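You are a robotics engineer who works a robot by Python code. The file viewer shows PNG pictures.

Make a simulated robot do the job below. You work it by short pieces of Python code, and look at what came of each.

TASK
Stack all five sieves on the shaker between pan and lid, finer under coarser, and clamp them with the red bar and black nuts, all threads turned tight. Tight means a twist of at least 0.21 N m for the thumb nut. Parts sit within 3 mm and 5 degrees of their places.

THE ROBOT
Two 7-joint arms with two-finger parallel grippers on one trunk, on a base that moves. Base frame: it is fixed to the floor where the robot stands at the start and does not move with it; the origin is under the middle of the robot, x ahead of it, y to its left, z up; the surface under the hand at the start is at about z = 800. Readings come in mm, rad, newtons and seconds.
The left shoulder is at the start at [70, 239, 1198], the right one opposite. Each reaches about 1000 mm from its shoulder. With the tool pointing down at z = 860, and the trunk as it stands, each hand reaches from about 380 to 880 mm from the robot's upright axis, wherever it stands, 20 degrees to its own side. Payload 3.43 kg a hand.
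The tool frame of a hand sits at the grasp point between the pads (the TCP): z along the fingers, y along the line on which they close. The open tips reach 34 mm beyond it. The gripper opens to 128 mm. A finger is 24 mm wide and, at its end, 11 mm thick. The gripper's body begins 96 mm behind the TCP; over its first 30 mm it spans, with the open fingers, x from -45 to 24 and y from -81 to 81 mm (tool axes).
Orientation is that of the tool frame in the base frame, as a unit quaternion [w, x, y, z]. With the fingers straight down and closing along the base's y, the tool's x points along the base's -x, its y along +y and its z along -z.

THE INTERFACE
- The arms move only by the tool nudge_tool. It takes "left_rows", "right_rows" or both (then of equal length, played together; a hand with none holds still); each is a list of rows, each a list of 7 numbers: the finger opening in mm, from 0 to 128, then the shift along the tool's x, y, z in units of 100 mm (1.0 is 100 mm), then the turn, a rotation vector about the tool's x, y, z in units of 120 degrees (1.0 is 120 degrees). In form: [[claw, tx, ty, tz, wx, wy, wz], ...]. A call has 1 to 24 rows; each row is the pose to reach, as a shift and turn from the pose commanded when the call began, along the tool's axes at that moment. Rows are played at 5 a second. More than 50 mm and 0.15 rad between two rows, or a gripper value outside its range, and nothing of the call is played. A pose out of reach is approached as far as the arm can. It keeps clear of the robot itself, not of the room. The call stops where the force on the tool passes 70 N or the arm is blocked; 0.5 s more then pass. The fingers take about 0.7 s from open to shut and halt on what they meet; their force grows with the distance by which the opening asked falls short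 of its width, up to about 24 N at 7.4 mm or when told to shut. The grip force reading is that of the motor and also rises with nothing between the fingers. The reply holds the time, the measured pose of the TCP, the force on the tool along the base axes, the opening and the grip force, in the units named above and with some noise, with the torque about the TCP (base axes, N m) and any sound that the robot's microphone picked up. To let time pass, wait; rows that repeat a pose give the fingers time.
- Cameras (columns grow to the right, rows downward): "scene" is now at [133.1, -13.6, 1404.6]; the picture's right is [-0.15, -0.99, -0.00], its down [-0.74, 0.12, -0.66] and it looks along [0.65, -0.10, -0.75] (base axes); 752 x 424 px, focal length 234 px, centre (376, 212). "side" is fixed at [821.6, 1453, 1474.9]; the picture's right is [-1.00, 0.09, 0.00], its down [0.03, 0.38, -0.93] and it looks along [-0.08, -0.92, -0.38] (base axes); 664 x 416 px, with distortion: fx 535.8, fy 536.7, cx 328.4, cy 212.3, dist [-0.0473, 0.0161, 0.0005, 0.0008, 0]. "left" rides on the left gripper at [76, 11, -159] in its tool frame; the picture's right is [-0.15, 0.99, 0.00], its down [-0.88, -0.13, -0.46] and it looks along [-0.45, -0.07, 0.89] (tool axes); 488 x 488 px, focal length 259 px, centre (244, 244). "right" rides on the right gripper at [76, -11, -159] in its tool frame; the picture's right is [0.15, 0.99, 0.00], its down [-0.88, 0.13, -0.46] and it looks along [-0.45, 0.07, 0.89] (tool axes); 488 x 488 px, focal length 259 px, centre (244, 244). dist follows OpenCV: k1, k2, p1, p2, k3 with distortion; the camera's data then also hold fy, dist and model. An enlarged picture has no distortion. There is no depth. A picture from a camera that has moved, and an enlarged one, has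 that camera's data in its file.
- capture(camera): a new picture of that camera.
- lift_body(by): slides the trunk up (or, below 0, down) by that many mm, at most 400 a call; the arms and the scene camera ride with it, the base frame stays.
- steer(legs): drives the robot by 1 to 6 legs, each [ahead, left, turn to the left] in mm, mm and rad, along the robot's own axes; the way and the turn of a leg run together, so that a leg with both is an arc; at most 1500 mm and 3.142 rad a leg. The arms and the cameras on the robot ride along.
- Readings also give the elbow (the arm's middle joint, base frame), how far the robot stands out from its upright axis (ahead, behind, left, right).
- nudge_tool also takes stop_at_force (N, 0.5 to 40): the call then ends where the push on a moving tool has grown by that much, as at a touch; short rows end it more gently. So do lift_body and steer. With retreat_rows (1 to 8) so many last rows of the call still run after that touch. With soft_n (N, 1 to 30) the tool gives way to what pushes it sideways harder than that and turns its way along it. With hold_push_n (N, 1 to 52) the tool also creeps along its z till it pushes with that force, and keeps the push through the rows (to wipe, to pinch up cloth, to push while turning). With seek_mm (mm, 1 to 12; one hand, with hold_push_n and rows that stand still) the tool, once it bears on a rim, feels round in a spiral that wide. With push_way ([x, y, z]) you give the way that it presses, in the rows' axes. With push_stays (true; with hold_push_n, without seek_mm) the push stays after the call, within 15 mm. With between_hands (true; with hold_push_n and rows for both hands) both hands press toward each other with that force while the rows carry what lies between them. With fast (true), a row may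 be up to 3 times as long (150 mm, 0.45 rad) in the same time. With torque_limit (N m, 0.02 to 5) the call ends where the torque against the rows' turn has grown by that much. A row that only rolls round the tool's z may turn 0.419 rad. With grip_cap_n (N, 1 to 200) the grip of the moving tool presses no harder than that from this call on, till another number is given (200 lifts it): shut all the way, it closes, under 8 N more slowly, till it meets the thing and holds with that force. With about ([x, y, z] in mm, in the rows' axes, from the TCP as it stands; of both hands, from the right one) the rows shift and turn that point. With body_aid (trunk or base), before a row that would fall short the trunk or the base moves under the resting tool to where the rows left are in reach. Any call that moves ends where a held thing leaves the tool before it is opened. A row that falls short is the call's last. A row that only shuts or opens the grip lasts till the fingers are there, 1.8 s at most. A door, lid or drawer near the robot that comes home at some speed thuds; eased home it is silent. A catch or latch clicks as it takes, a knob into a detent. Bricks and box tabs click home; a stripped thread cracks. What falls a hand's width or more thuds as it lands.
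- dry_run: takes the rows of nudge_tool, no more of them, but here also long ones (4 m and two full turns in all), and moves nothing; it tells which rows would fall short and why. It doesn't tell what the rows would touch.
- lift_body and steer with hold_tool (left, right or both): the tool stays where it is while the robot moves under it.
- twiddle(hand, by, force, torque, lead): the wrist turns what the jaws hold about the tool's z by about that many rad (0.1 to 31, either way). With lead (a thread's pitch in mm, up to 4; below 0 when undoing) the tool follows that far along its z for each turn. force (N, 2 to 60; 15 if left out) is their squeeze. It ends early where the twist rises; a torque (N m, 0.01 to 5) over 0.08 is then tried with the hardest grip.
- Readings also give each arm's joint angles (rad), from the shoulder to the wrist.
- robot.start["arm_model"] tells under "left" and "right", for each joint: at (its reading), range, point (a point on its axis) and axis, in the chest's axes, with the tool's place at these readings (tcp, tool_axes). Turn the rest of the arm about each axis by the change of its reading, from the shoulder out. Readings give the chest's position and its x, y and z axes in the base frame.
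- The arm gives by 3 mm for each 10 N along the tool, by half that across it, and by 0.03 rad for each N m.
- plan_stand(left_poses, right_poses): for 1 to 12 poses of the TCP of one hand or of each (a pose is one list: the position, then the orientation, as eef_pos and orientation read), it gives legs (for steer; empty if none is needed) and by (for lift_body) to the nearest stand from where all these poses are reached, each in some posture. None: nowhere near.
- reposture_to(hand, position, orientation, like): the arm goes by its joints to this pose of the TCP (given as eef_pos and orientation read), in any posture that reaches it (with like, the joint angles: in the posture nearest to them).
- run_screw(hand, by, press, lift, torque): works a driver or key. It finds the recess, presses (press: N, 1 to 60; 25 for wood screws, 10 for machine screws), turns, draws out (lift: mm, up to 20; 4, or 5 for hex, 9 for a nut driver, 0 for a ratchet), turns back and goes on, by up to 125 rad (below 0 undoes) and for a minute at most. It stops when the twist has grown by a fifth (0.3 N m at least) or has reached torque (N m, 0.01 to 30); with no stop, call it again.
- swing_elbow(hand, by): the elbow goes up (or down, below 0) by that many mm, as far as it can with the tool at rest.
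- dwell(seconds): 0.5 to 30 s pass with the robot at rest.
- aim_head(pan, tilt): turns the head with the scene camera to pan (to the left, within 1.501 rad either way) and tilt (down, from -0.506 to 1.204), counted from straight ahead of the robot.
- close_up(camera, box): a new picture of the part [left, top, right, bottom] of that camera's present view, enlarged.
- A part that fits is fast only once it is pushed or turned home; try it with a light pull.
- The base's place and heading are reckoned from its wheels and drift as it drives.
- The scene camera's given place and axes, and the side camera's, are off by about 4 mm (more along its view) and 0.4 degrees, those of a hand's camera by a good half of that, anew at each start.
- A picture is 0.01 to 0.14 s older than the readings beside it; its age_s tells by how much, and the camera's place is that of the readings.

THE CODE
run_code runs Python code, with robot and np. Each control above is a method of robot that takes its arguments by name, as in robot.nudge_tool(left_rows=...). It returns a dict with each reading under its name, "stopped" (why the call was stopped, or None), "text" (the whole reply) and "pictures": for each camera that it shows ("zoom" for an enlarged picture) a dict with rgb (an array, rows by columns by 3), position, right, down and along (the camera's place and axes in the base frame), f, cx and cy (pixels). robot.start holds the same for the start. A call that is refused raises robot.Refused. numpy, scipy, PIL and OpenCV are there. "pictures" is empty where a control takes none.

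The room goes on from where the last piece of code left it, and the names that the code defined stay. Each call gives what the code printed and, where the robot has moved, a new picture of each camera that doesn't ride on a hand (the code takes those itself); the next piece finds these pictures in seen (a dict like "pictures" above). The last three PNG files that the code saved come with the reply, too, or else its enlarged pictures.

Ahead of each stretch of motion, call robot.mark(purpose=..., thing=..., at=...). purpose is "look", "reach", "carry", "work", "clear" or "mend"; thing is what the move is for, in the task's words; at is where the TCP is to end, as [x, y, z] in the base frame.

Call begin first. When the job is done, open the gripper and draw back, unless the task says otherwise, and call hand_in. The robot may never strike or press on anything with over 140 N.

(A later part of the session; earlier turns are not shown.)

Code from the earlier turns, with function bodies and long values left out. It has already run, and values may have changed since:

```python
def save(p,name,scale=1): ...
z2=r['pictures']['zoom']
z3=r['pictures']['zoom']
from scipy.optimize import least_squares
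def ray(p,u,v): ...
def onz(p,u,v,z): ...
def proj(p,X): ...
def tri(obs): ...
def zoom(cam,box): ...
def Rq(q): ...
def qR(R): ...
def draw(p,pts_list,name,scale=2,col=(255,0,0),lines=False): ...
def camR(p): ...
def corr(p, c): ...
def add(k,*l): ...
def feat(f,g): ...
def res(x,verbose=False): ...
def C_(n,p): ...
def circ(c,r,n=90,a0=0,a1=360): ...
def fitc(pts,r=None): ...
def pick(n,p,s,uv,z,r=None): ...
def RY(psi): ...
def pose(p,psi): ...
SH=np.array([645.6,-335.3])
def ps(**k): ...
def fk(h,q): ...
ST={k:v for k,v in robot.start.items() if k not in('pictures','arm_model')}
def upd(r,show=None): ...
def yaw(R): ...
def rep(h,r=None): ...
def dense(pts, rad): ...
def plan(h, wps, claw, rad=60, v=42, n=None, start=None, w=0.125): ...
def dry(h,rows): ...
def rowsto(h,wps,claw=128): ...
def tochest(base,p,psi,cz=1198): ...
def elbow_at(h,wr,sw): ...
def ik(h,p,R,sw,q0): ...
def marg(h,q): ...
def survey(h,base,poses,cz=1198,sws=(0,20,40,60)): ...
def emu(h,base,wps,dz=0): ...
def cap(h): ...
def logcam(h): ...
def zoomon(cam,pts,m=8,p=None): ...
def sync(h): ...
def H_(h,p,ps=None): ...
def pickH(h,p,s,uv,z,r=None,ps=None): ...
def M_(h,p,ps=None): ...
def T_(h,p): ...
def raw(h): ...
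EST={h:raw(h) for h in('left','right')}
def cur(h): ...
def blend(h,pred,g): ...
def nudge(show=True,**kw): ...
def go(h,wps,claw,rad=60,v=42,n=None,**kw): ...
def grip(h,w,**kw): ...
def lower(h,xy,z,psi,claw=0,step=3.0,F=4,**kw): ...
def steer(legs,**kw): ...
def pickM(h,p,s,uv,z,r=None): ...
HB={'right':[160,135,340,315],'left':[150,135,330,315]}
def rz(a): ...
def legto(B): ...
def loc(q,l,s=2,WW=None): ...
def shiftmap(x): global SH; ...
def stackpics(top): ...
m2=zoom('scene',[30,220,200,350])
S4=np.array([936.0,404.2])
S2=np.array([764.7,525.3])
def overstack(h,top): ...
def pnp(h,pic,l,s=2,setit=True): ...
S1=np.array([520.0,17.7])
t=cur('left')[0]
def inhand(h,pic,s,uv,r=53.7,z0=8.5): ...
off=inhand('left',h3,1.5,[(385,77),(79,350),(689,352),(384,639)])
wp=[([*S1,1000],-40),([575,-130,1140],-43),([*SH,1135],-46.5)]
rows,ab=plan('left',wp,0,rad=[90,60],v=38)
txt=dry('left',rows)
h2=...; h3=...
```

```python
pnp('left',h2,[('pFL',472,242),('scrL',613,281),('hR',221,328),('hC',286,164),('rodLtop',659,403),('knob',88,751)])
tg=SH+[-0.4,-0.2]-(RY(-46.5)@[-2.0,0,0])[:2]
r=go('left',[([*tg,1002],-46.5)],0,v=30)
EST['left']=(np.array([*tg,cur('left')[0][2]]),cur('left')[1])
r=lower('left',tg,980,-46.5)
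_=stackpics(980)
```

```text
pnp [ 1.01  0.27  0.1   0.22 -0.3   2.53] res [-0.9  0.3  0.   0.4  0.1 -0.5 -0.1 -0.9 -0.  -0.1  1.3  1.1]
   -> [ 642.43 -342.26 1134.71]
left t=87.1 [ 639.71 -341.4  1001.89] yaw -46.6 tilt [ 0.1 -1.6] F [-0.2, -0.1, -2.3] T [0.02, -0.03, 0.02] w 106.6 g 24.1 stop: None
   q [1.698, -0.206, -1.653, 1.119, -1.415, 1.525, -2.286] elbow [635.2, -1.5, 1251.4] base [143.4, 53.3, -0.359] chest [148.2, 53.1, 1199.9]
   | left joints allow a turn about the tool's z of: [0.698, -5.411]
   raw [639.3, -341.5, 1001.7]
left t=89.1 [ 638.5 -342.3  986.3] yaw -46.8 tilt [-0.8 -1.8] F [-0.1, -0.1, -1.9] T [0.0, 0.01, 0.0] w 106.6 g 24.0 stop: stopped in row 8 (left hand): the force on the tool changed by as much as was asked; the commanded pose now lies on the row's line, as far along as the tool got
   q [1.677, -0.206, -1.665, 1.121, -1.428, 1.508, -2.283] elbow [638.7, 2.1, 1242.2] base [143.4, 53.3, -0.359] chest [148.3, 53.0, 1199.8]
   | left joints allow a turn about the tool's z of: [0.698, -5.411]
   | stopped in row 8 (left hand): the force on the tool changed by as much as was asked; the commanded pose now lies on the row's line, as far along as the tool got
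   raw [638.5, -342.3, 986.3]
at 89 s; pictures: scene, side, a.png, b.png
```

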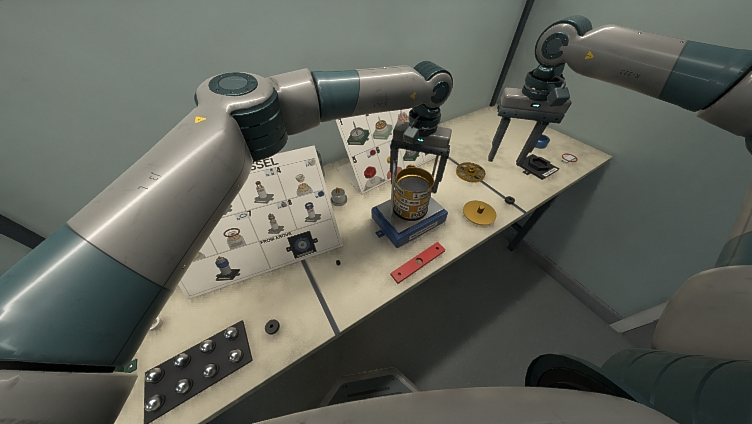

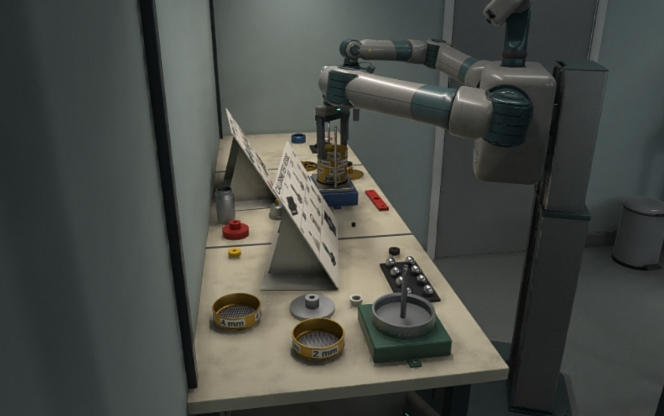

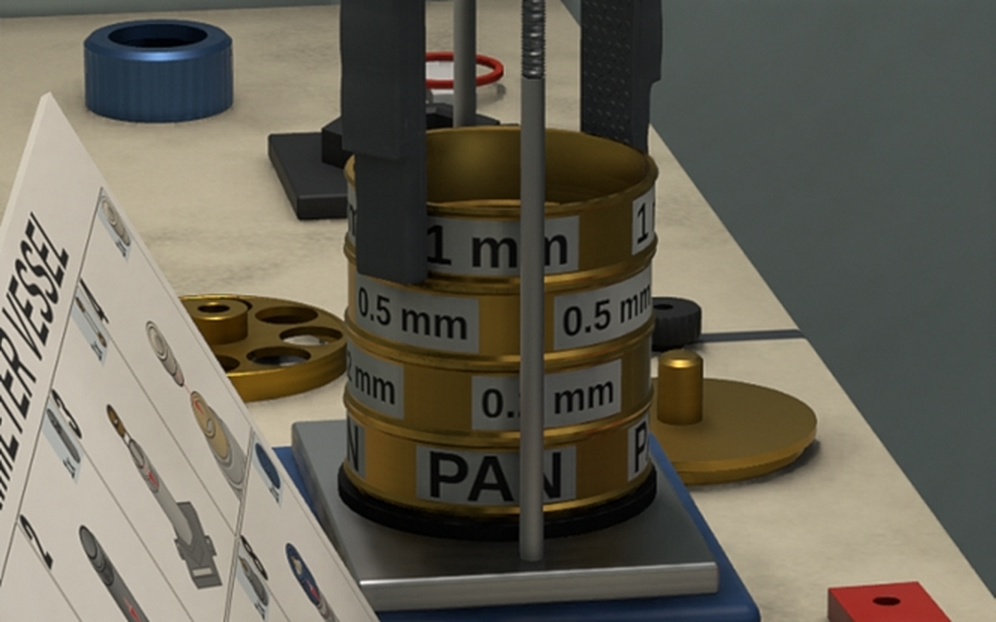

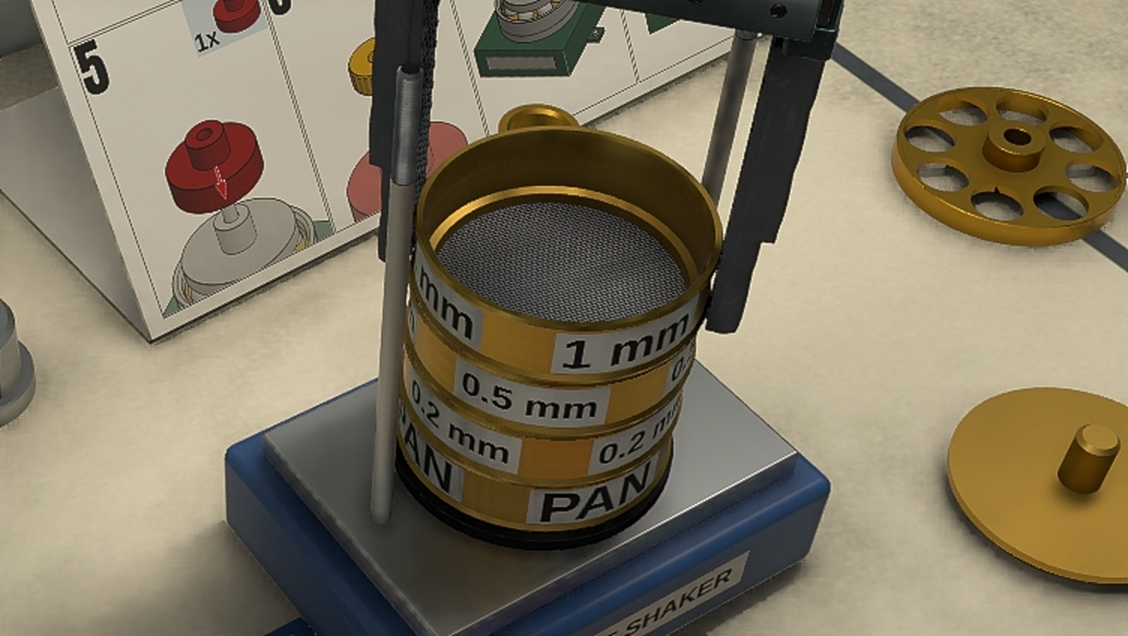

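```python
q=C_('scene',m2)
for z in (808,812): print('disc',pick('scene',m2,2,[(837,525),(1070,335),(1141,395),(905,585)],z)[0])
print('mill corner',tri([(q,742/2,734/2)]+[(q,742/2,734/2)]) if 0 else [onz(q,742/2,734/2,z) for z in (835,845)],[onz(q,495/2,846/2,z) for z in (835,845)])
print(tri([(C_('scene',z2),345,216),(C_('side',z3),533,134)]))
t=cur('left')[0]
for y in (15,25,35):
    print(y,dry('left',rowsto('left',[([t[0],t[1],1140],-46.5),([780,300,1135],y-10),([780,500,1090],y),([*S2,950],y),([*S2,842],y),([*S2,950],y),([790,440,1135],y),([*SH,1135],-46.5),([*SH,1010],-46.5)])))
survey('left',(143.4,53.3,-20.5),[([780,300,1135],15),([780,500,1090],25),([*S2,950],25),([*S2,842],25),([*S4,842],5),([*S4,1130],5)],1200,sws=(-10,0,10,20))
```

```text
disc [767.4  387.36  52.08]
disc [763.98 384.72  51.73]
mill corner [array([668.86, 438.68, 835.  ]), array([661.63, 430.86, 845.  ])] [array([666.9, 504.5, 835. ]), array([659.71, 495.53, 845.  ])]
(array([664.92, 447.23, 835.48]), [0.4, 0.4])
15 every row is in reach
25 every row is in reach
35 every row is in reach
left [ 780  300 1135] 15 L=519 [(0.13, 6), (0.27, 6), (0.24, 3), (-0.02, 3)] [ 2.66  1.02 -2.59  1.84 -1.1   1.45 -2.  ]
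left [ 780  500 1090] 25 L=560 [(0.16, 6), (0.3, 6), (0.44, 6), (0.58, 6)] [-0.01  1.98 -0.1   1.69 -1.18  1.43 -2.27]
left [764.7 525.3 950. ] 25 L=544 [(-0.1, 3), (0.45, 6), (0.59, 6), (0.74, 6)] [ 0.09  1.79 -0.37  1.75 -1.4   1.27 -2.24]
left [764.7 525.3 842. ] 25 L=556 [(-0.38, 3), (-0.42, 3), (-0.35, 3), (0.79, 7)] [-0.22  1.64 -0.19  1.71 -1.56  1.16 -2.21]
left [936.  404.2 842. ] 5 L=670 [(0.38, 7), (0.4, 7), (0.41, 7), (0.4, 7)] [ 1.6   1.07 -1.99  1.2  -1.41  1.22 -2.61]
left [ 936.   404.2 1130. ] 5 L=681 [(0.13, 6), (0.24, 6), (0.34, 6), (0.18, 3)] [ 2.29  0.96 -2.39  1.14 -1.14  1.57 -2.69]
at 89 s; pictures: scene, side
```

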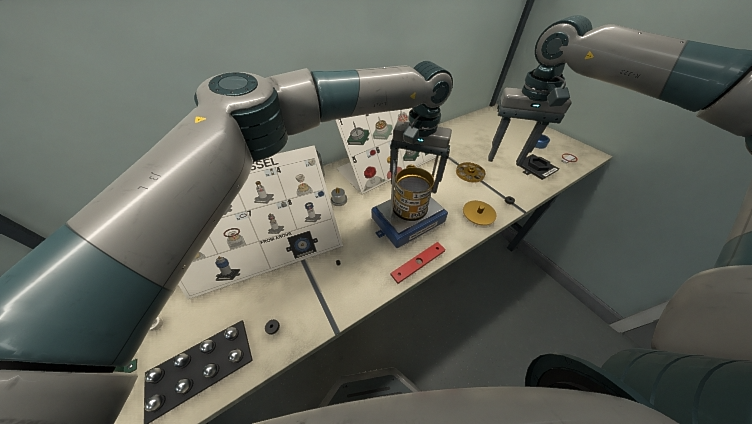

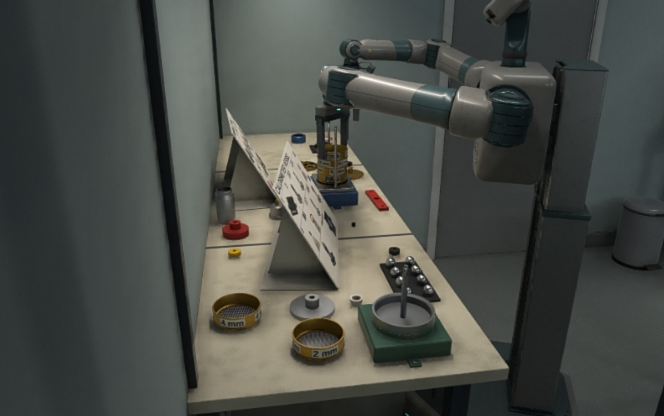

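```python
robot.mark(purpose='clear',thing='1 mm sieve',at=[float(t[0]),float(t[1]),1128])
r=grip('left',128)
r=go('left',[([t[0]+1,t[1],1128],-46.5)],128,v=42)
wp=[([815,490,1128],20),([*S2,920],20),([*S2,885],20)]
rows,ab=plan('left',wp,128,rad=[90,20],v=48,n=24); print(ab,np.linalg.norm(np.diff(ab[:,:3],axis=0),axis=1).max()); txt=dry('left',rows); print(txt)
if 'every row' in txt:
    robot.mark(purpose='reach',thing='2 mm sieve',at=[764.7,525.3,842])
    r=nudge(left_rows=rows)
    p=cap('left'); draw(M_('left',p),[circ([*S2,833.5],53.7,40)],'a.png')
```

```text
left t=89.7 [ 638.67 -342.41  986.33] yaw -46.8 tilt [-1.4 -1.6] F [-0.2, -0.3, -0.8] T [-0.01, 0.04, 0.04] w 127.9 g 0.0 stop: None
   q [1.677, -0.208, -1.665, 1.115, -1.428, 1.51, -2.288] elbow [637.2, -0.4, 1245.5] base [143.4, 53.3, -0.359] chest [148.0, 53.2, 1199.9]
   | left joints allow a turn about the tool's z of: [0.698, -5.411]
   raw [639.0, -342.6, 986.4]
left t=91.5 [ 639.53 -342.65 1127.9 ] yaw -46.4 tilt [-1.3  0.6] F [0.4, 0.6, 0.6] T [-0.03, -0.02, 0.05] w 127.9 g 0.1 stop: None
   q [1.861, -0.237, -1.539, 0.986, -1.314, 1.691, -2.347] elbow [613.4, -3.5, 1316.8] base [143.4, 53.3, -0.359] chest [148.1, 53.2, 1199.9]
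   | left joints allow a turn about the tool's z of: [0.524, -5.585]
   raw [639.6, -343.3, 1127.7]
[[ 642.06 -330.69 1127.9   -45.48]
 [ 649.62 -294.82 1127.9   -42.62]
 [ 659.7  -246.98 1127.91  -38.8 ]
 [ 669.78 -199.15 1127.91  -34.98]
 [ 679.86 -151.31 1127.92  -31.17]
 [ 689.94 -103.48 1127.93  -27.35]
 [ 700.02  -55.65 1127.93  -23.53]
 [ 710.1    -7.81 1127.94  -19.72]
 [ 720.18   40.02 1127.94  -15.9 ]
 [ 730.26   87.86 1127.95  -12.08]
 [ 740.34  135.69 1127.96   -8.27]
 [ 750.42  183.52 1127.96   -4.45]
 [ 760.5   231.36 1127.97   -0.64]
 [ 770.58  279.19 1127.97    3.18]
 [ 780.66  327.03 1127.98    7.  ]
 [ 790.74  374.86 1127.99   10.81]
 [ 800.45  422.71 1126.65   15.04]
 [ 805.14  465.57 1111.03   20.  ]
 [ 801.04  495.51 1073.53   20.  ]
 [ 790.66  507.08 1027.34   20.  ]
 [ 779.32  515.04  980.46   20.  ]
 [ 768.08  522.93  933.55   20.  ]
 [ 764.7   525.3   897.22   20.  ]
 [ 764.7   525.3   885.     20.  ]] 48.88463557284979
every row is in reach
left t=97.5 [764.49 525.3  885.49] yaw 20.0 tilt [-0.  0.] F [-0.8, -0.2, 0.1] T [0.02, 0.0, 0.02] w 127.9 g 0.1 stop: None
   q [1.546, 1.616, -1.751, 1.749, -1.609, 1.367, -2.299] elbow [457.5, 654.9, 1193.0] base [143.4, 53.3, -0.359] chest [149.1, 56.1, 1198.8]
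   | left joints allow a turn about the tool's z of: [0.698, -5.236]
   raw [764.1, 525.3, 886.4]
at 98 s; pictures: scene, side, a.png
```

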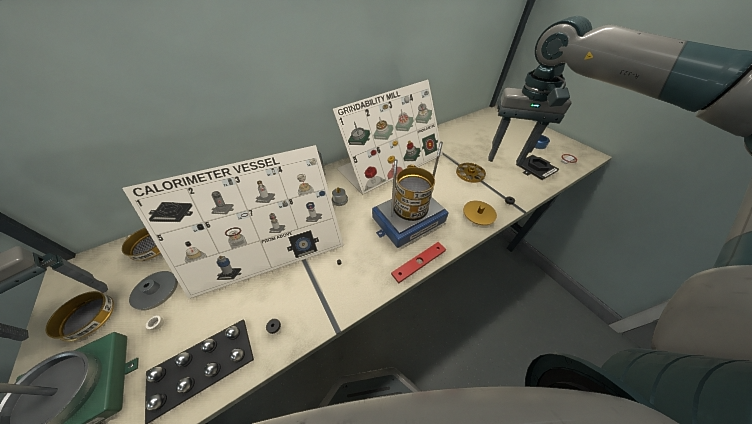

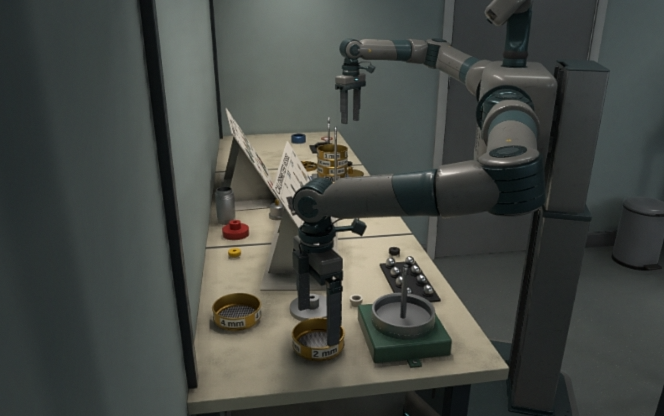

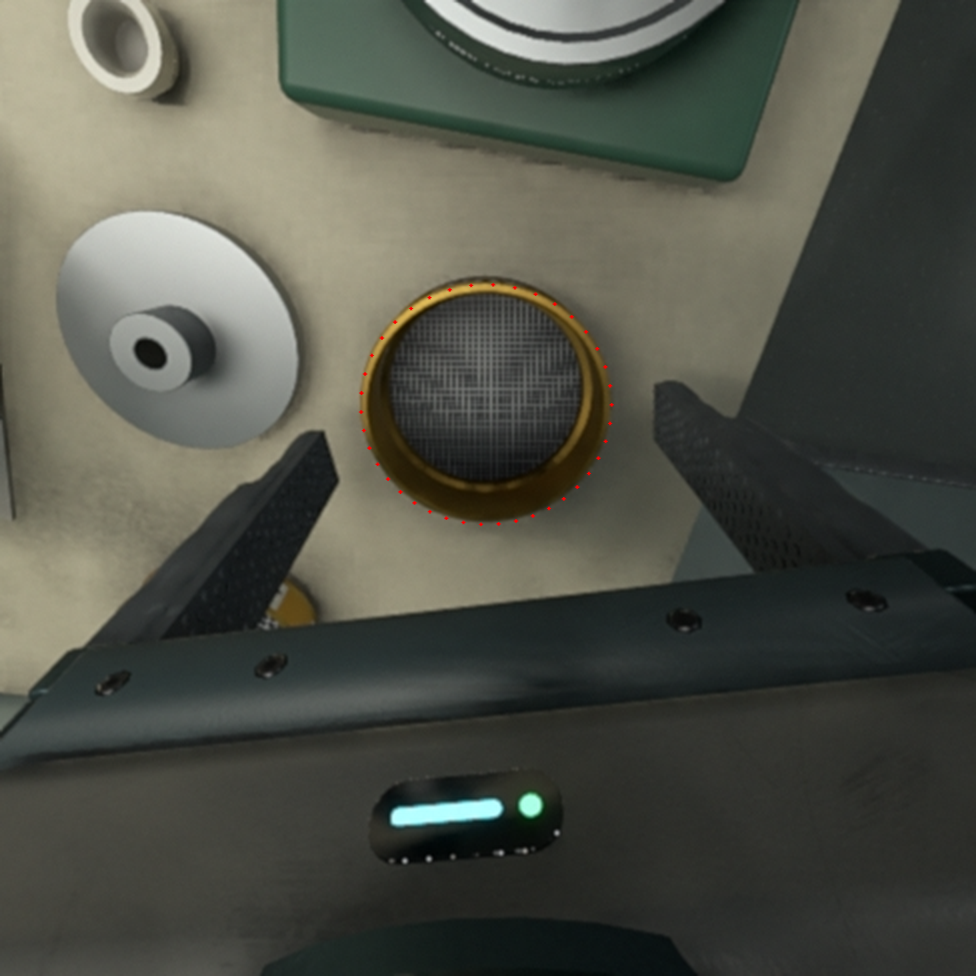

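```python
S2=np.array([763.9,525.1])
r=go('left',[([*S2,842],20)],128,v=25)
r=grip('left',0)
h3=zoom('left',HB['left']); draw(T_('left',h3),[circ([0,0,8.5],53.7,40)],'a.png',1.5)
wp=[([*S2,900],20),([805,470,1138],18),([*SH,1135],-46.5)]
rows,ab=plan('left',wp,0,rad=[20,100],v=48,n=24); mx=np.linalg.norm(np.diff(ab[:,:3],axis=0),axis=1).max(); print(ab,mx); txt=dry('left',rows); print(txt)
if 'every row' in txt and 105<ST['left_grip_width']<110 and mx<50:
    robot.mark(purpose='carry',thing='2 mm sieve',at=[float(SH[0]),float(SH[1]),1012])
    r=nudge(left_rows=rows)
    h2=overstack('left',977)
```

```text
left t=98.8 [763.73 525.07 842.45] yaw 20.0 tilt [-0.7 -0.1] F [-0.6, -0.1, -0.9] T [-0.03, 0.04, 0.02] w 127.9 g 0.0 stop: None
   q [1.471, 1.59, -1.798, 1.724, -1.623, 1.246, -2.292] elbow [466.9, 649.8, 1189.1] base [143.4, 53.3, -0.357] chest [149.1, 56.2, 1198.8]
   | left joints allow a turn about the tool's z of: [0.698, -5.236]
   raw [763.4, 525.0, 843.3]
left t=99.7 [763.47 524.97 842.75] yaw 20.0 tilt [-1.1 -0.2] F [0.7, -0.6, 0.7] T [0.11, -0.06, -0.04] w 107.1 g 24.1 stop: None
   q [1.47, 1.59, -1.798, 1.726, -1.623, 1.246, -2.29] elbow [464.2, 649.3, 1191.0] base [143.4, 53.3, -0.359] chest [149.1, 56.2, 1198.8]
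   | left joints allow a turn about the tool's z of: [0.698, -5.236]
   raw [763.0, 524.8, 843.3]
[[ 763.57  525.    855.31   20.02]
 [ 764.19  524.61  892.96   20.  ]
 [ 771.11  515.43  941.76   19.65]
 [ 779.45  504.26  990.02   19.24]
 [ 787.78  493.09 1038.28   18.84]
 [ 794.52  475.89 1084.76   18.43]
 [ 795.48  441.5  1120.59   18.07]
 [ 789.79  396.11 1136.1    12.55]
 [ 780.25  346.86 1137.55    8.23]
 [ 770.36  297.61 1137.36    4.32]
 [ 760.46  248.37 1137.18    0.41]
 [ 750.56  199.12 1137.     -3.5 ]
 [ 740.67  149.87 1136.82   -7.41]
 [ 730.77  100.62 1136.64  -11.32]
 [ 720.87   51.38 1136.45  -15.23]
 [ 710.98    2.13 1136.27  -19.14]
 [ 701.08  -47.12 1136.09  -23.05]
 [ 691.18  -96.36 1135.91  -26.96]
 [ 681.29 -145.61 1135.73  -30.86]
 [ 671.39 -194.86 1135.55  -34.77]
 [ 661.49 -244.11 1135.36  -38.68]
 [ 651.6  -293.35 1135.18  -42.59]
 [ 644.17 -330.29 1135.05  -45.52]
 [ 641.7  -342.6  1135.    -46.5 ]] 50.231997454844816
every row is in reach
at 100 s; pictures: scene, side, a.png
```

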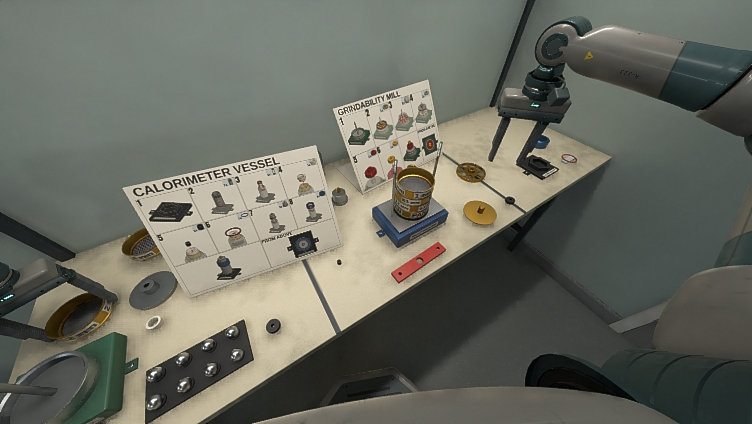

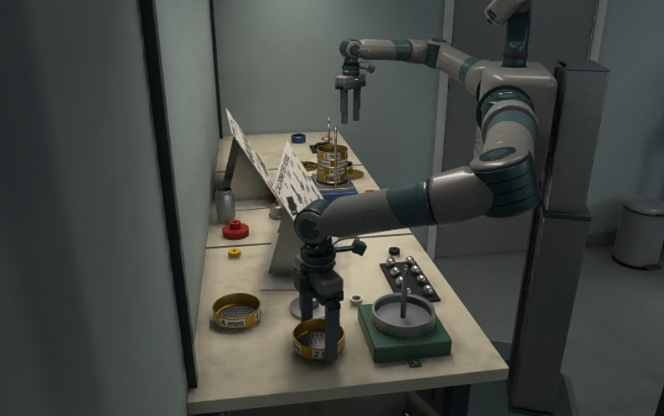

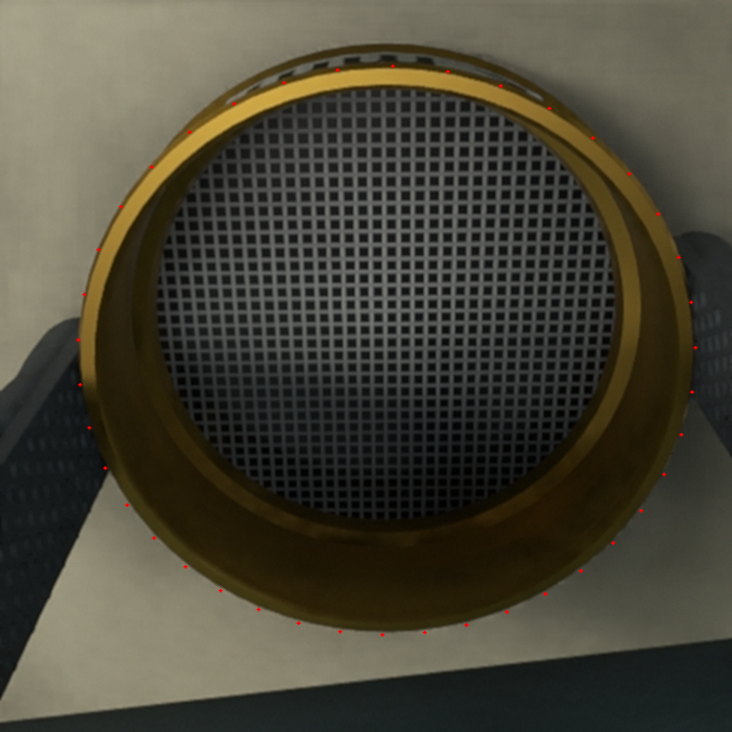

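```python
wp=[([*S2,890],20),([790,440,1136],18),([*SH,1133],-46.5)]
rows,ab=plan('left',wp,0,rad=[20,100],v=48,n=24); mx=np.linalg.norm(np.diff(ab[:,:3],axis=0),axis=1).max(); print(ab[3:9],mx); txt=dry('left',rows); print(txt)
if 'every row' in txt and mx<49.9:
    robot.mark(purpose='carry',thing='2 mm sieve',at=[float(SH[0]),float(SH[1]),1012])
    r=nudge(left_rows=rows)
    h2=overstack('left',977)
```

```text
[[ 773.92  492.41  984.48   19.23]
 [ 778.82  476.44 1030.66   18.86]
 [ 782.85  457.08 1075.49   18.48]
 [ 782.91  424.46 1111.74   18.14]
 [ 778.07  380.98 1131.4    14.16]
 [ 769.71  332.91 1135.59    9.17]] 49.10987192196429
every row is in reach
left t=105.7 [ 641.59 -343.16 1132.83] yaw -46.4 tilt [ 0.6 -0.3] F [-0.1, -0.6, -1.4] T [0.0, -0.04, 0.02] w 107.1 g 24.2 stop: None
   q [1.822, -0.243, -1.45, 0.979, -1.405, 1.752, -2.34] elbow [616.8, -6.9, 1303.9] base [143.4, 53.3, -0.359] chest [147.7, 51.0, 1198.4]
   | left joints allow a turn about the tool's z of: [0.524, -5.585]
   raw [641.4, -344.2, 1132.5]
at 106 s; pictures: scene, side, c.png
```

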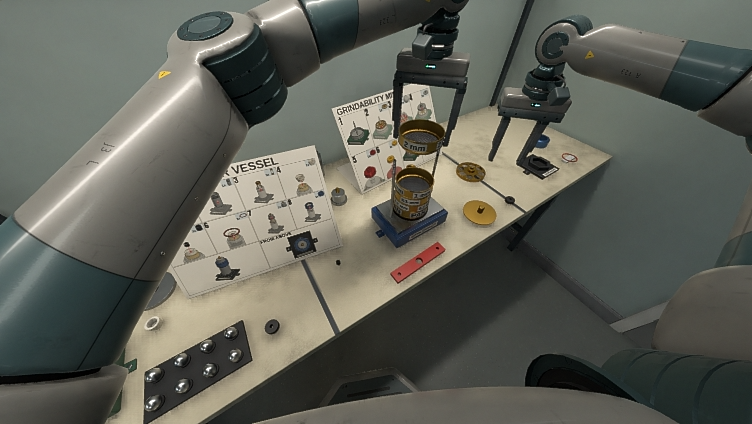

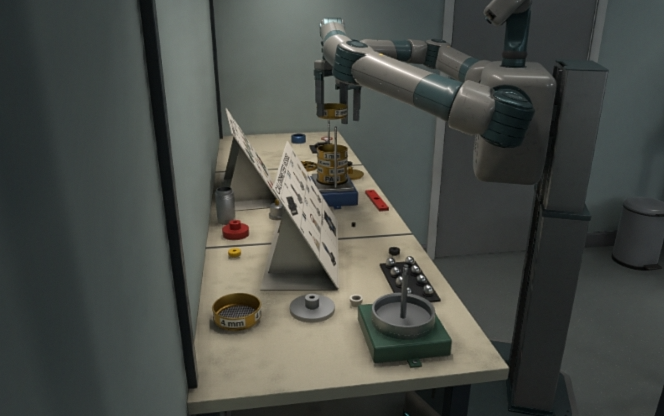

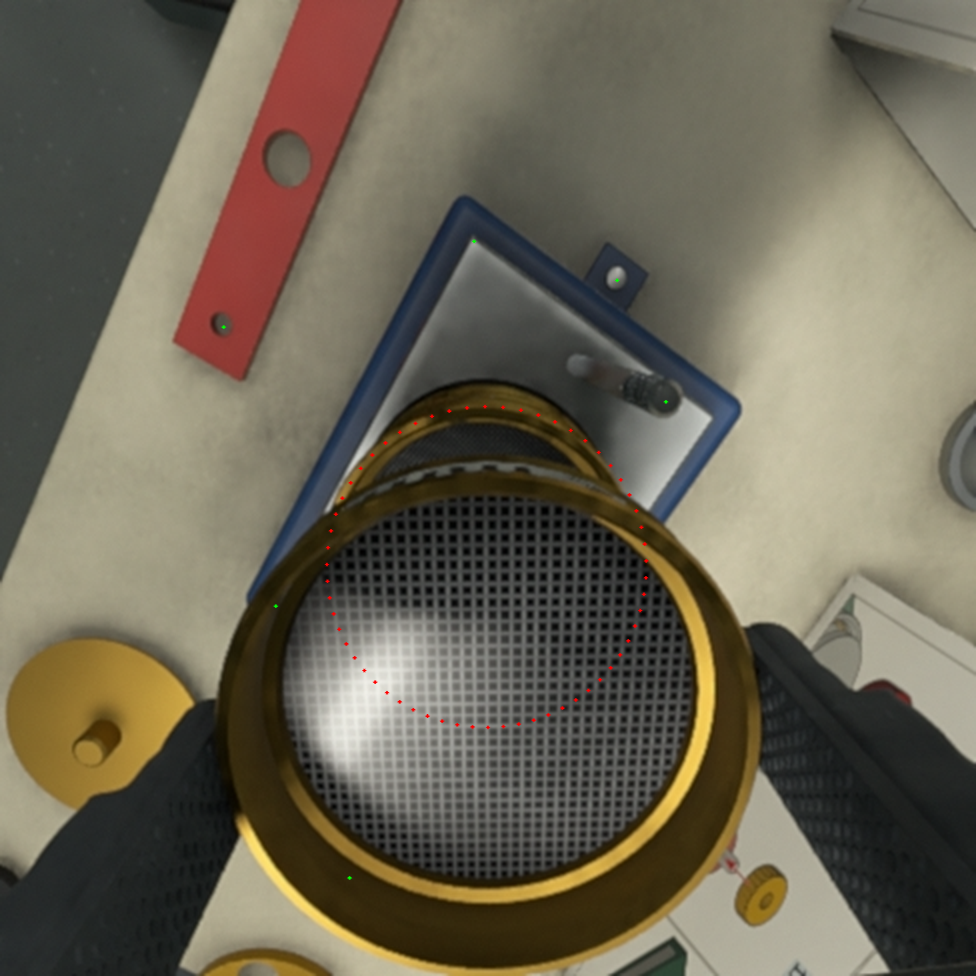

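```python
pnp('left',h2,[('pFL',475,237),('scrL',616,277),('hR',221,324),('hC',287,158),('rodLtop',663,399),('knob',88,749)])
tg=SH+[-0.5,-0.2]
r=go('left',[([*tg,1029],-46.5)],0,v=30)
EST['left']=(np.array([*tg,cur('left')[0][2]]),cur('left')[1])
r=lower('left',tg,1007,-46.5)
_=stackpics(1005)
```

```text
pnp [ 1.14 -0.06 -0.07 -1.36 -1.1   3.3 ] res [-1.4  0.5  0.   0.4  0.4 -0.6 -0.  -0.5  0.1 -0.4  1.2  1.2]
   -> [ 642.74 -343.22 1132.75]
left t=107.3 [ 640.75 -342.03 1028.68] yaw -46.6 tilt [1.2 1. ] F [-0.2, 0.0, -2.8] T [0.0, 0.01, -0.03] w 107.1 g 24.0 stop: None
   q [1.679, -0.206, -1.536, 1.105, -1.487, 1.628, -2.285] elbow [636.8, 3.1, 1246.0] base [143.4, 53.3, -0.359] chest [147.8, 50.9, 1198.4]
   | left joints allow a turn about the tool's z of: [0.698, -5.411]
   raw [639.9, -340.6, 1028.1]
left t=109.4 [ 639.4 -340.7 1013.9] yaw -46.7 tilt [2.6 1. ] F [0.5, -0.6, -1.2] T [-0.08, 0.05, -0.02] w 107.1 g 23.9 stop: stopped in row 8 (left hand): the force on the tool changed by as much as was asked; the commanded pose now lies on the row's line, as far along as the tool got
   q [1.66, -0.204, -1.548, 1.112, -1.501, 1.611, -2.281] elbow [637.9, 0.0, 1237.1] base [143.4, 53.3, -0.357] chest [147.9, 50.8, 1198.3]
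   | left joints allow a turn about the tool's z of: [0.698, -5.411]
   | stopped in row 8 (left hand): the force on the tool changed by as much as was asked; the commanded pose now lies on the row's line, as far along as the tool got
   raw [639.4, -340.7, 1013.9]
at 109 s; pictures: scene, side, a.png, b.png
```

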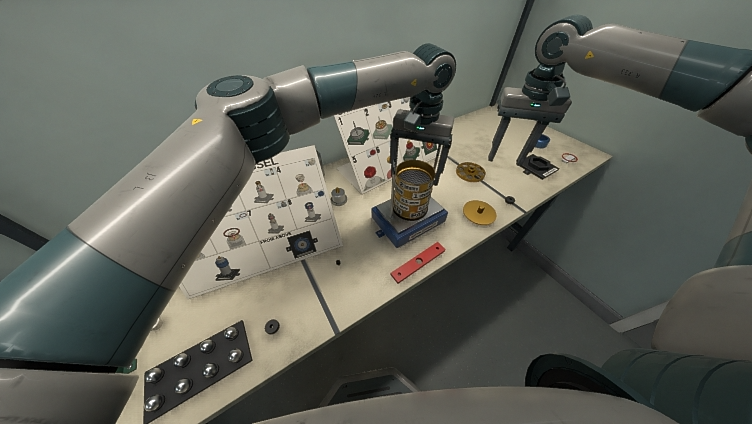

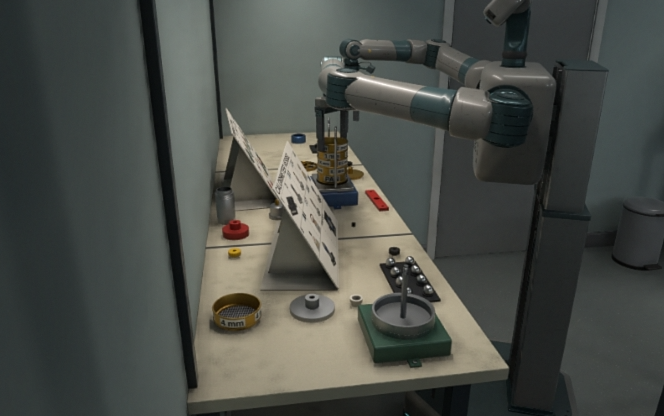

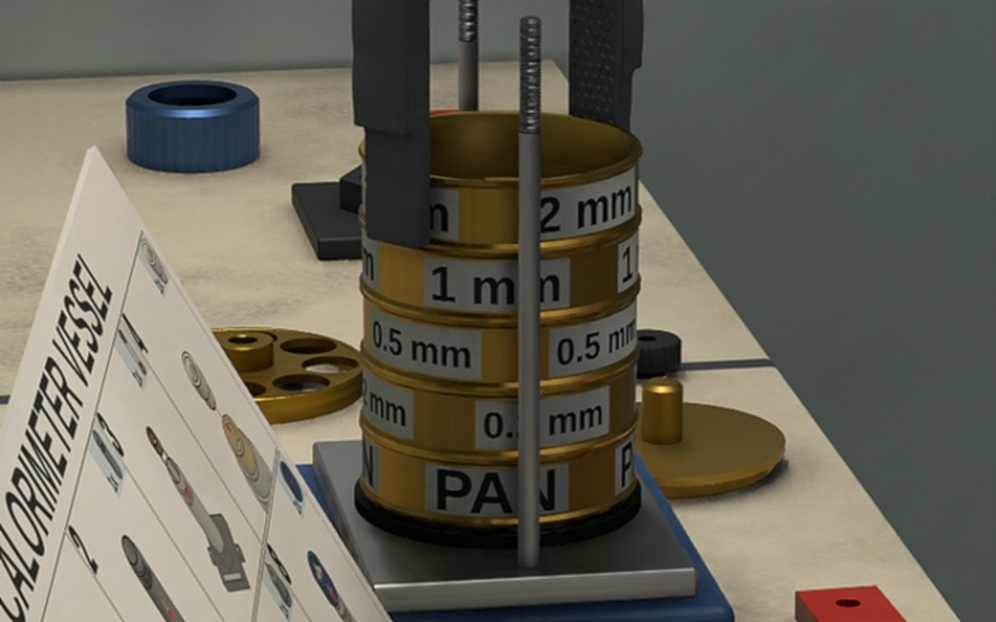

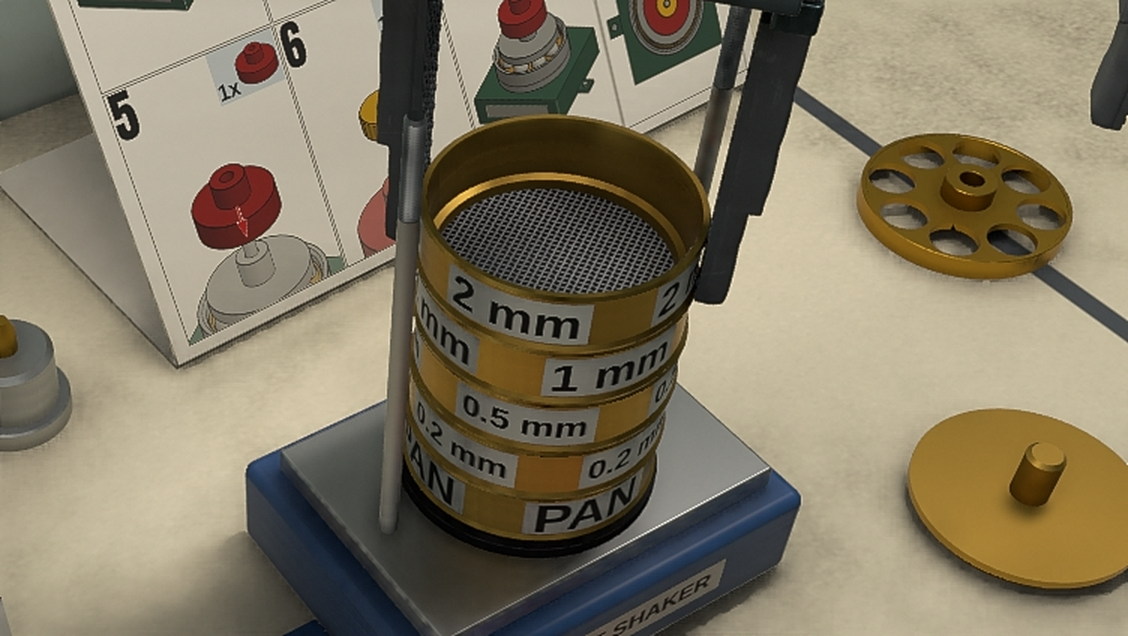

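```python
t=cur('left')[0]
robot.mark(purpose='clear',thing='2 mm sieve',at=[float(t[0]),float(t[1]),1130])
r=grip('left',128)
r=go('left',[([t[0]+1,t[1],1130],-46.5)],128,v=42)
S4=np.array([935.8,403.8])
wp=[([928,418,1135],5),([*S4,930],5),([*S4,885],5)]
rows,ab=plan('left',wp,128,rad=[70,20],v=48,n=24); mx=np.linalg.norm(np.diff(ab[:,:3],axis=0),axis=1).max(); print(ab[12:],mx); txt=dry('left',rows); print(txt)
if 'every row' in txt and mx<49.9:
    robot.mark(purpose='reach',thing='4 mm sieve',at=[935.8,403.8,842])
    r=nudge(left_rows=rows)
    p=cap('left'); draw(M_('left',p),[circ([*S4,833.5],53.7,40)],'a.png')
```

```text
left t=109.9 [ 639.54 -340.74 1013.9 ] yaw -46.7 tilt [2.3 2. ] F [-1.1, 0.4, -0.7] T [-0.01, 0.03, -0.02] w 127.6 g 0.1 stop: None
   q [1.658, -0.208, -1.548, 1.107, -1.501, 1.613, -2.285] elbow [636.5, 1.1, 1235.6] base [143.4, 53.3, -0.357] chest [147.6, 51.1, 1198.5]
   | left joints allow a turn about the tool's z of: [0.698, -5.411]
   raw [639.8, -340.8, 1013.9]
left t=111.4 [ 640.47 -341.15 1130.18] yaw -46.6 tilt [0.3 0.6] F [0.6, -0.3, -1.2] T [0.0, -0.01, 0.02] w 127.6 g 0.0 stop: None
   q [1.819, -0.241, -1.45, 0.984, -1.405, 1.751, -2.346] elbow [617.5, -5.6, 1302.3] base [143.4, 53.3, -0.359] chest [147.6, 51.0, 1198.4]
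   | left joints allow a turn about the tool's z of: [0.524, -5.585]
   raw [640.6, -342.0, 1130.5]
[[ 840.36  186.61 1133.53  -10.71]
 [ 857.02  230.6  1133.81   -7.73]
 [ 873.68  274.58 1134.09   -4.74]
 [ 890.34  318.56 1134.37   -1.75]
 [ 907.02  362.52 1134.2     1.35]
 [ 922.86  401.28 1116.42    5.  ]
 [ 930.29  413.48 1072.7     5.  ]
 [ 932.15  410.44 1025.81    5.  ]
 [ 933.94  407.19  978.93    5.  ]
 [ 935.57  404.22  932.02    5.  ]
 [ 935.8   403.8   896.76    5.  ]
 [ 935.8   403.8   885.      5.  ]] 47.03048279533172
every row is in reach
left t=117.4 [935.66 403.66 884.58] yaw 5.0 tilt [-0.7 -0. ] F [-0.1, 0.1, -0.7] T [0.04, 0.01, 0.0] w 127.6 g 0.0 stop: None
   q [1.48, 1.131, -1.642, 1.267, -1.562, 1.408, -2.557] elbow [620.4, 533.8, 1175.8] base [143.4, 53.3, -0.359] chest [149.9, 54.5, 1196.6]
   | left joints allow a turn about the tool's z of: [0.349, -5.585]
   raw [935.4, 403.4, 883.8]
at 117 s; pictures: scene, side, a.png
```

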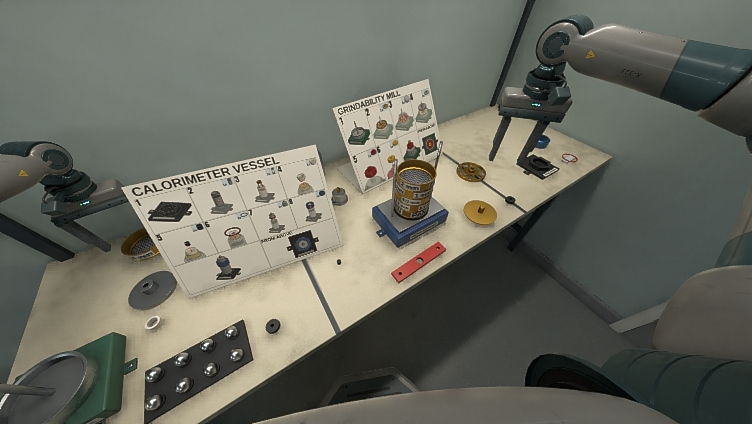

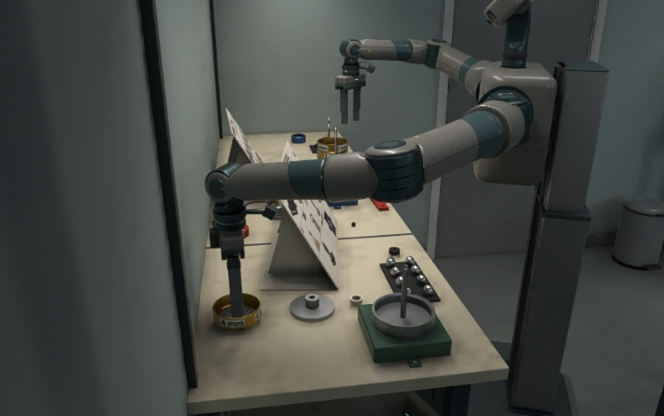

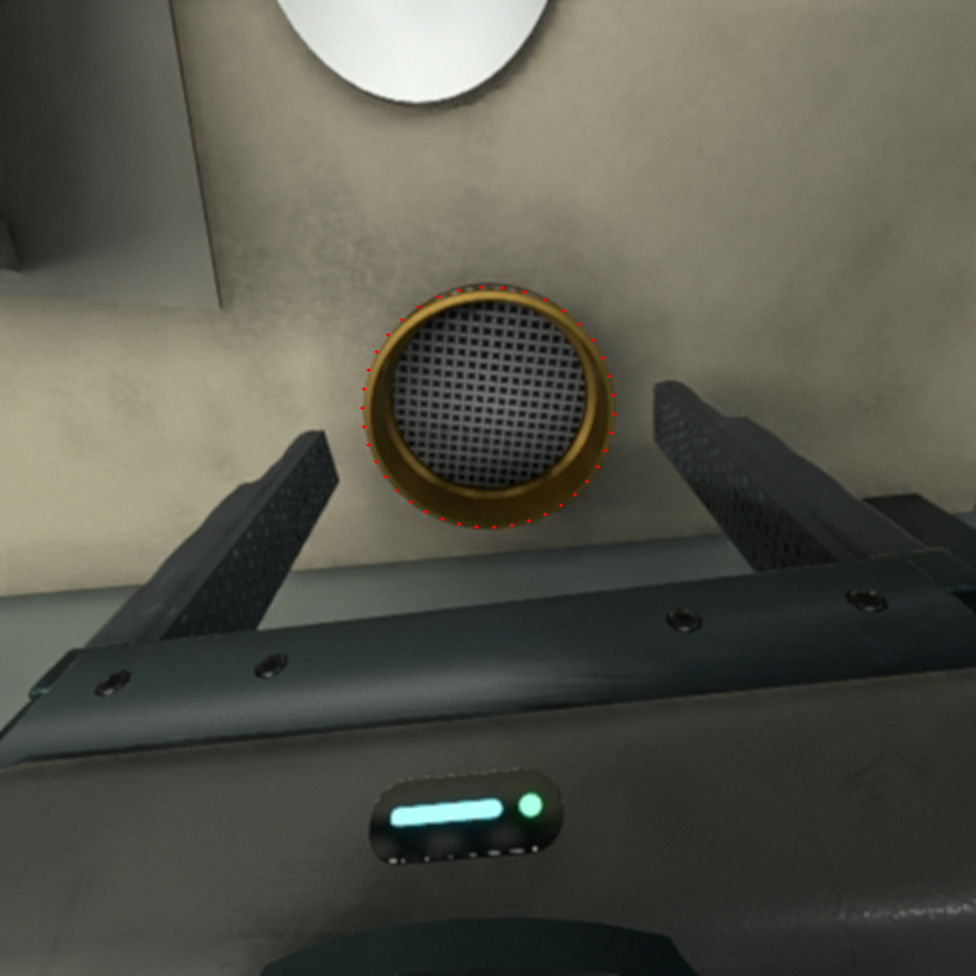

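```python
S4=np.array([936.6,404.1])
r=go('left',[([*S4,842],5)],128,v=25)
r=grip('left',0)
h3=zoom('left',HB['left']); draw(T_('left',h3),[circ([0,0,8.5],53.7,40)],'a.png',1.5)
wp=[([930,412,1142],5),([*SH,1133],-46.5)]
rows,ab=plan('left',wp,0,rad=[60],v=48,n=24); mx=np.linalg.norm(np.diff(ab[:,:3],axis=0),axis=1).max(); print(ab[4:11],mx); txt=dry('left',rows); print(txt)
if 'every row' in txt and 105<ST['left_grip_width']<110 and mx<49.9:
    robot.mark(purpose='carry',thing='4 mm sieve',at=[float(SH[0]),float(SH[1]),1040])
    r=nudge(left_rows=rows)
    h2=overstack('left',1004)
```

```text
left t=118.6 [935.69 404.   842.1 ] yaw 5.0 tilt [-1.4 -0.1] F [0.6, -1.1, 0.0] T [0.01, -0.01, -0.02] w 127.6 g 0.0 stop: None
   q [1.405, 1.108, -1.648, 1.225, -1.564, 1.333, -2.574] elbow [622.4, 526.0, 1160.2] base [143.4, 53.3, -0.359] chest [149.9, 54.5, 1196.6]
   | left joints allow a turn about the tool's z of: [0.349, -5.585]
   raw [934.0, 403.8, 842.3]
left t=119.5 [935.13 403.86 842.14] yaw 5.0 tilt [-2.3 -0.1] F [-0.2, -1.0, -0.4] T [-0.02, -0.02, -0.03] w 107.3 g 24.6 stop: None
   q [1.405, 1.108, -1.648, 1.223, -1.564, 1.333, -2.574] elbow [622.4, 526.0, 1160.2] base [143.4, 53.3, -0.359] chest [149.8, 54.4, 1196.6]
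   | left joints allow a turn about the tool's z of: [0.349, -5.585]
   raw [934.1, 403.6, 842.2]
[[ 931.76  409.21 1039.21    5.01]
 [ 930.85  410.37 1088.48    5.  ]
 [ 922.75  392.3  1131.61    5.  ]
 [ 905.57  348.06 1141.24    0.64]
 [ 887.98  302.02 1140.69   -2.51]
 [ 870.39  255.98 1140.14   -5.65]
 [ 852.8   209.93 1139.59   -8.79]] 49.29338907856451
every row is in reach
left t=125.5 [ 641.7  -343.02 1132.23] yaw -46.4 tilt [-1.3  0.6] F [0.3, 0.4, -1.4] T [-0.02, 0.01, -0.01] w 107.3 g 24.2 stop: None
   q [1.845, -0.241, -1.501, 0.972, -1.351, 1.719, -2.353] elbow [614.6, -8.0, 1312.5] base [143.4, 53.3, -0.359] chest [149.2, 51.6, 1199.5]
   | left joints allow a turn about the tool's z of: [0.524, -5.585]
   raw [641.7, -343.8, 1130.8]
at 125 s; pictures: scene, side, a.png, c.png
```

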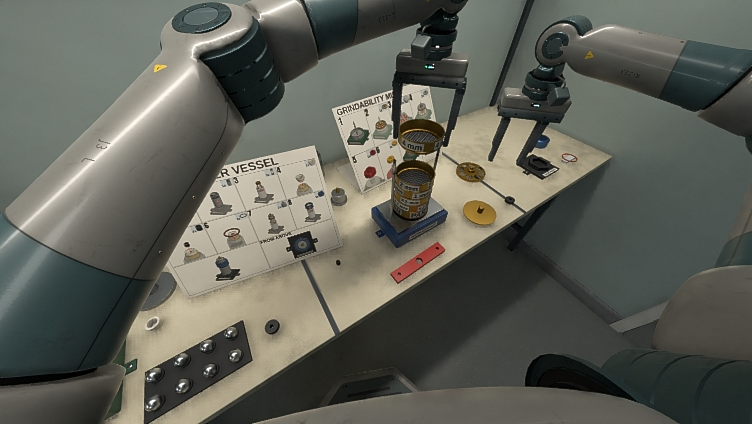

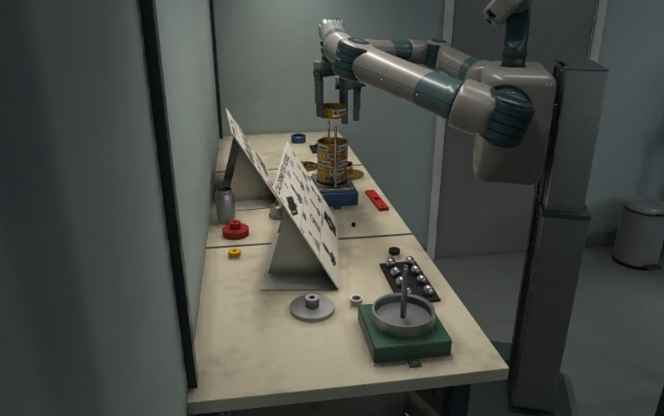

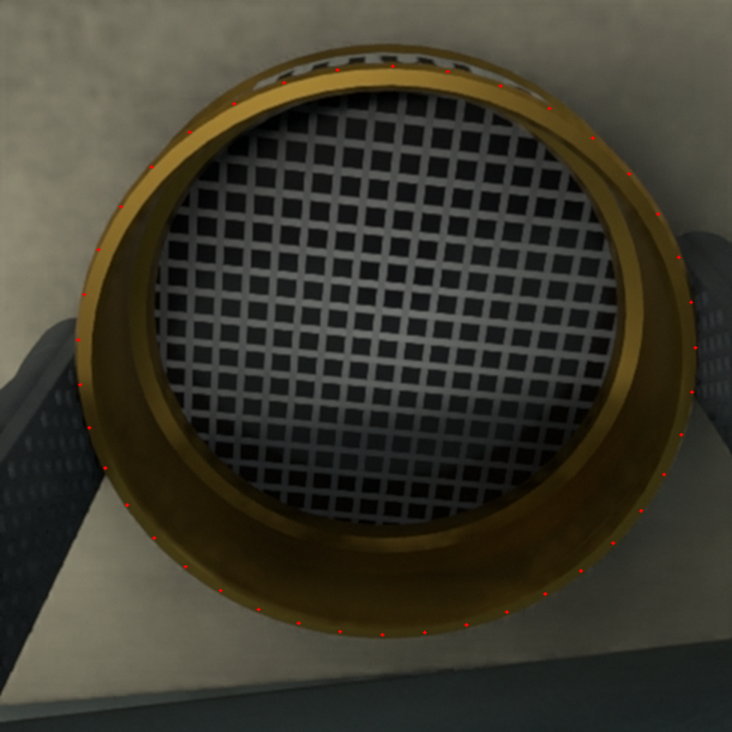

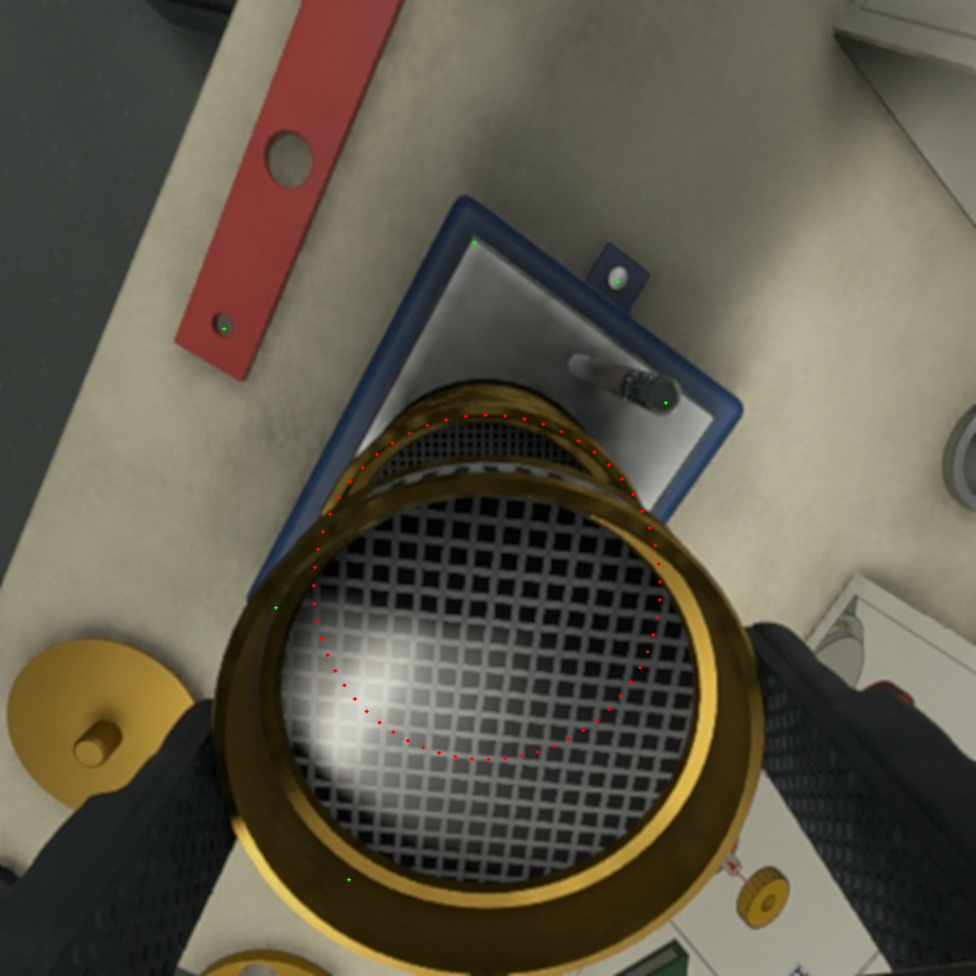

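```python
pnp('left',h2,[('pFL',475,237),('scrL',618,277),('hR',223,325),('hC',289,159),('rodLtop',662,396),('knob',89,750)])
tg=SH+[-0.7,0.0]
r=go('left',[([*tg,1056],-46.5)],0,v=30)
EST['left']=(np.array([*tg,cur('left')[0][2]]),cur('left')[1])
r=lower('left',tg,1034,-46.5)
_=stackpics(1060)
```

```text
pnp [ 1.73 -0.57  0.14 -1.59  0.91  2.58] res [-0.9  0.6 -0.5  0.6  0.  -0.8 -0.5 -0.6  0.5 -0.2  1.3  0.9]
   -> [ 643.43 -343.59 1132.37]
left t=127.0 [ 640.51 -342.46 1056.21] yaw -46.6 tilt [-1.4  2.1] F [0.2, 0.1, -1.1] T [0.01, -0.02, 0.01] w 107.3 g 24.5 stop: None
   q [1.754, -0.213, -1.58, 1.077, -1.389, 1.613, -2.309] elbow [631.3, 1.6, 1274.1] base [143.4, 53.3, -0.359] chest [149.2, 51.6, 1199.0]
   | left joints allow a turn about the tool's z of: [0.698, -5.585]
   raw [639.6, -342.2, 1056.6]
left t=129.3 [ 640.8 -342.6 1038.6] yaw -46.8 tilt [-1.8  0.8] F [0.4, 0.5, 0.5] T [-0.02, 0.01, -0.01] w 107.3 g 23.8 stop: stopped in row 8 (left hand): the force on the tool changed by as much as was asked; the commanded pose now lies on the row's line, as far along as the tool got
   q [1.731, -0.211, -1.593, 1.087, -1.407, 1.592, -2.304] elbow [637.2, 0.3, 1265.6] base [143.4, 53.3, -0.359] chest [149.1, 52.0, 1198.5]
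   | left joints allow a turn about the tool's z of: [0.698, -5.411]
   | stopped in row 8 (left hand): the force on the tool changed by as much as was asked; the commanded pose now lies on the row's line, as far along as the tool got
   raw [640.8, -342.6, 1038.6]
at 129 s; pictures: scene, side, a.png, b.png
```

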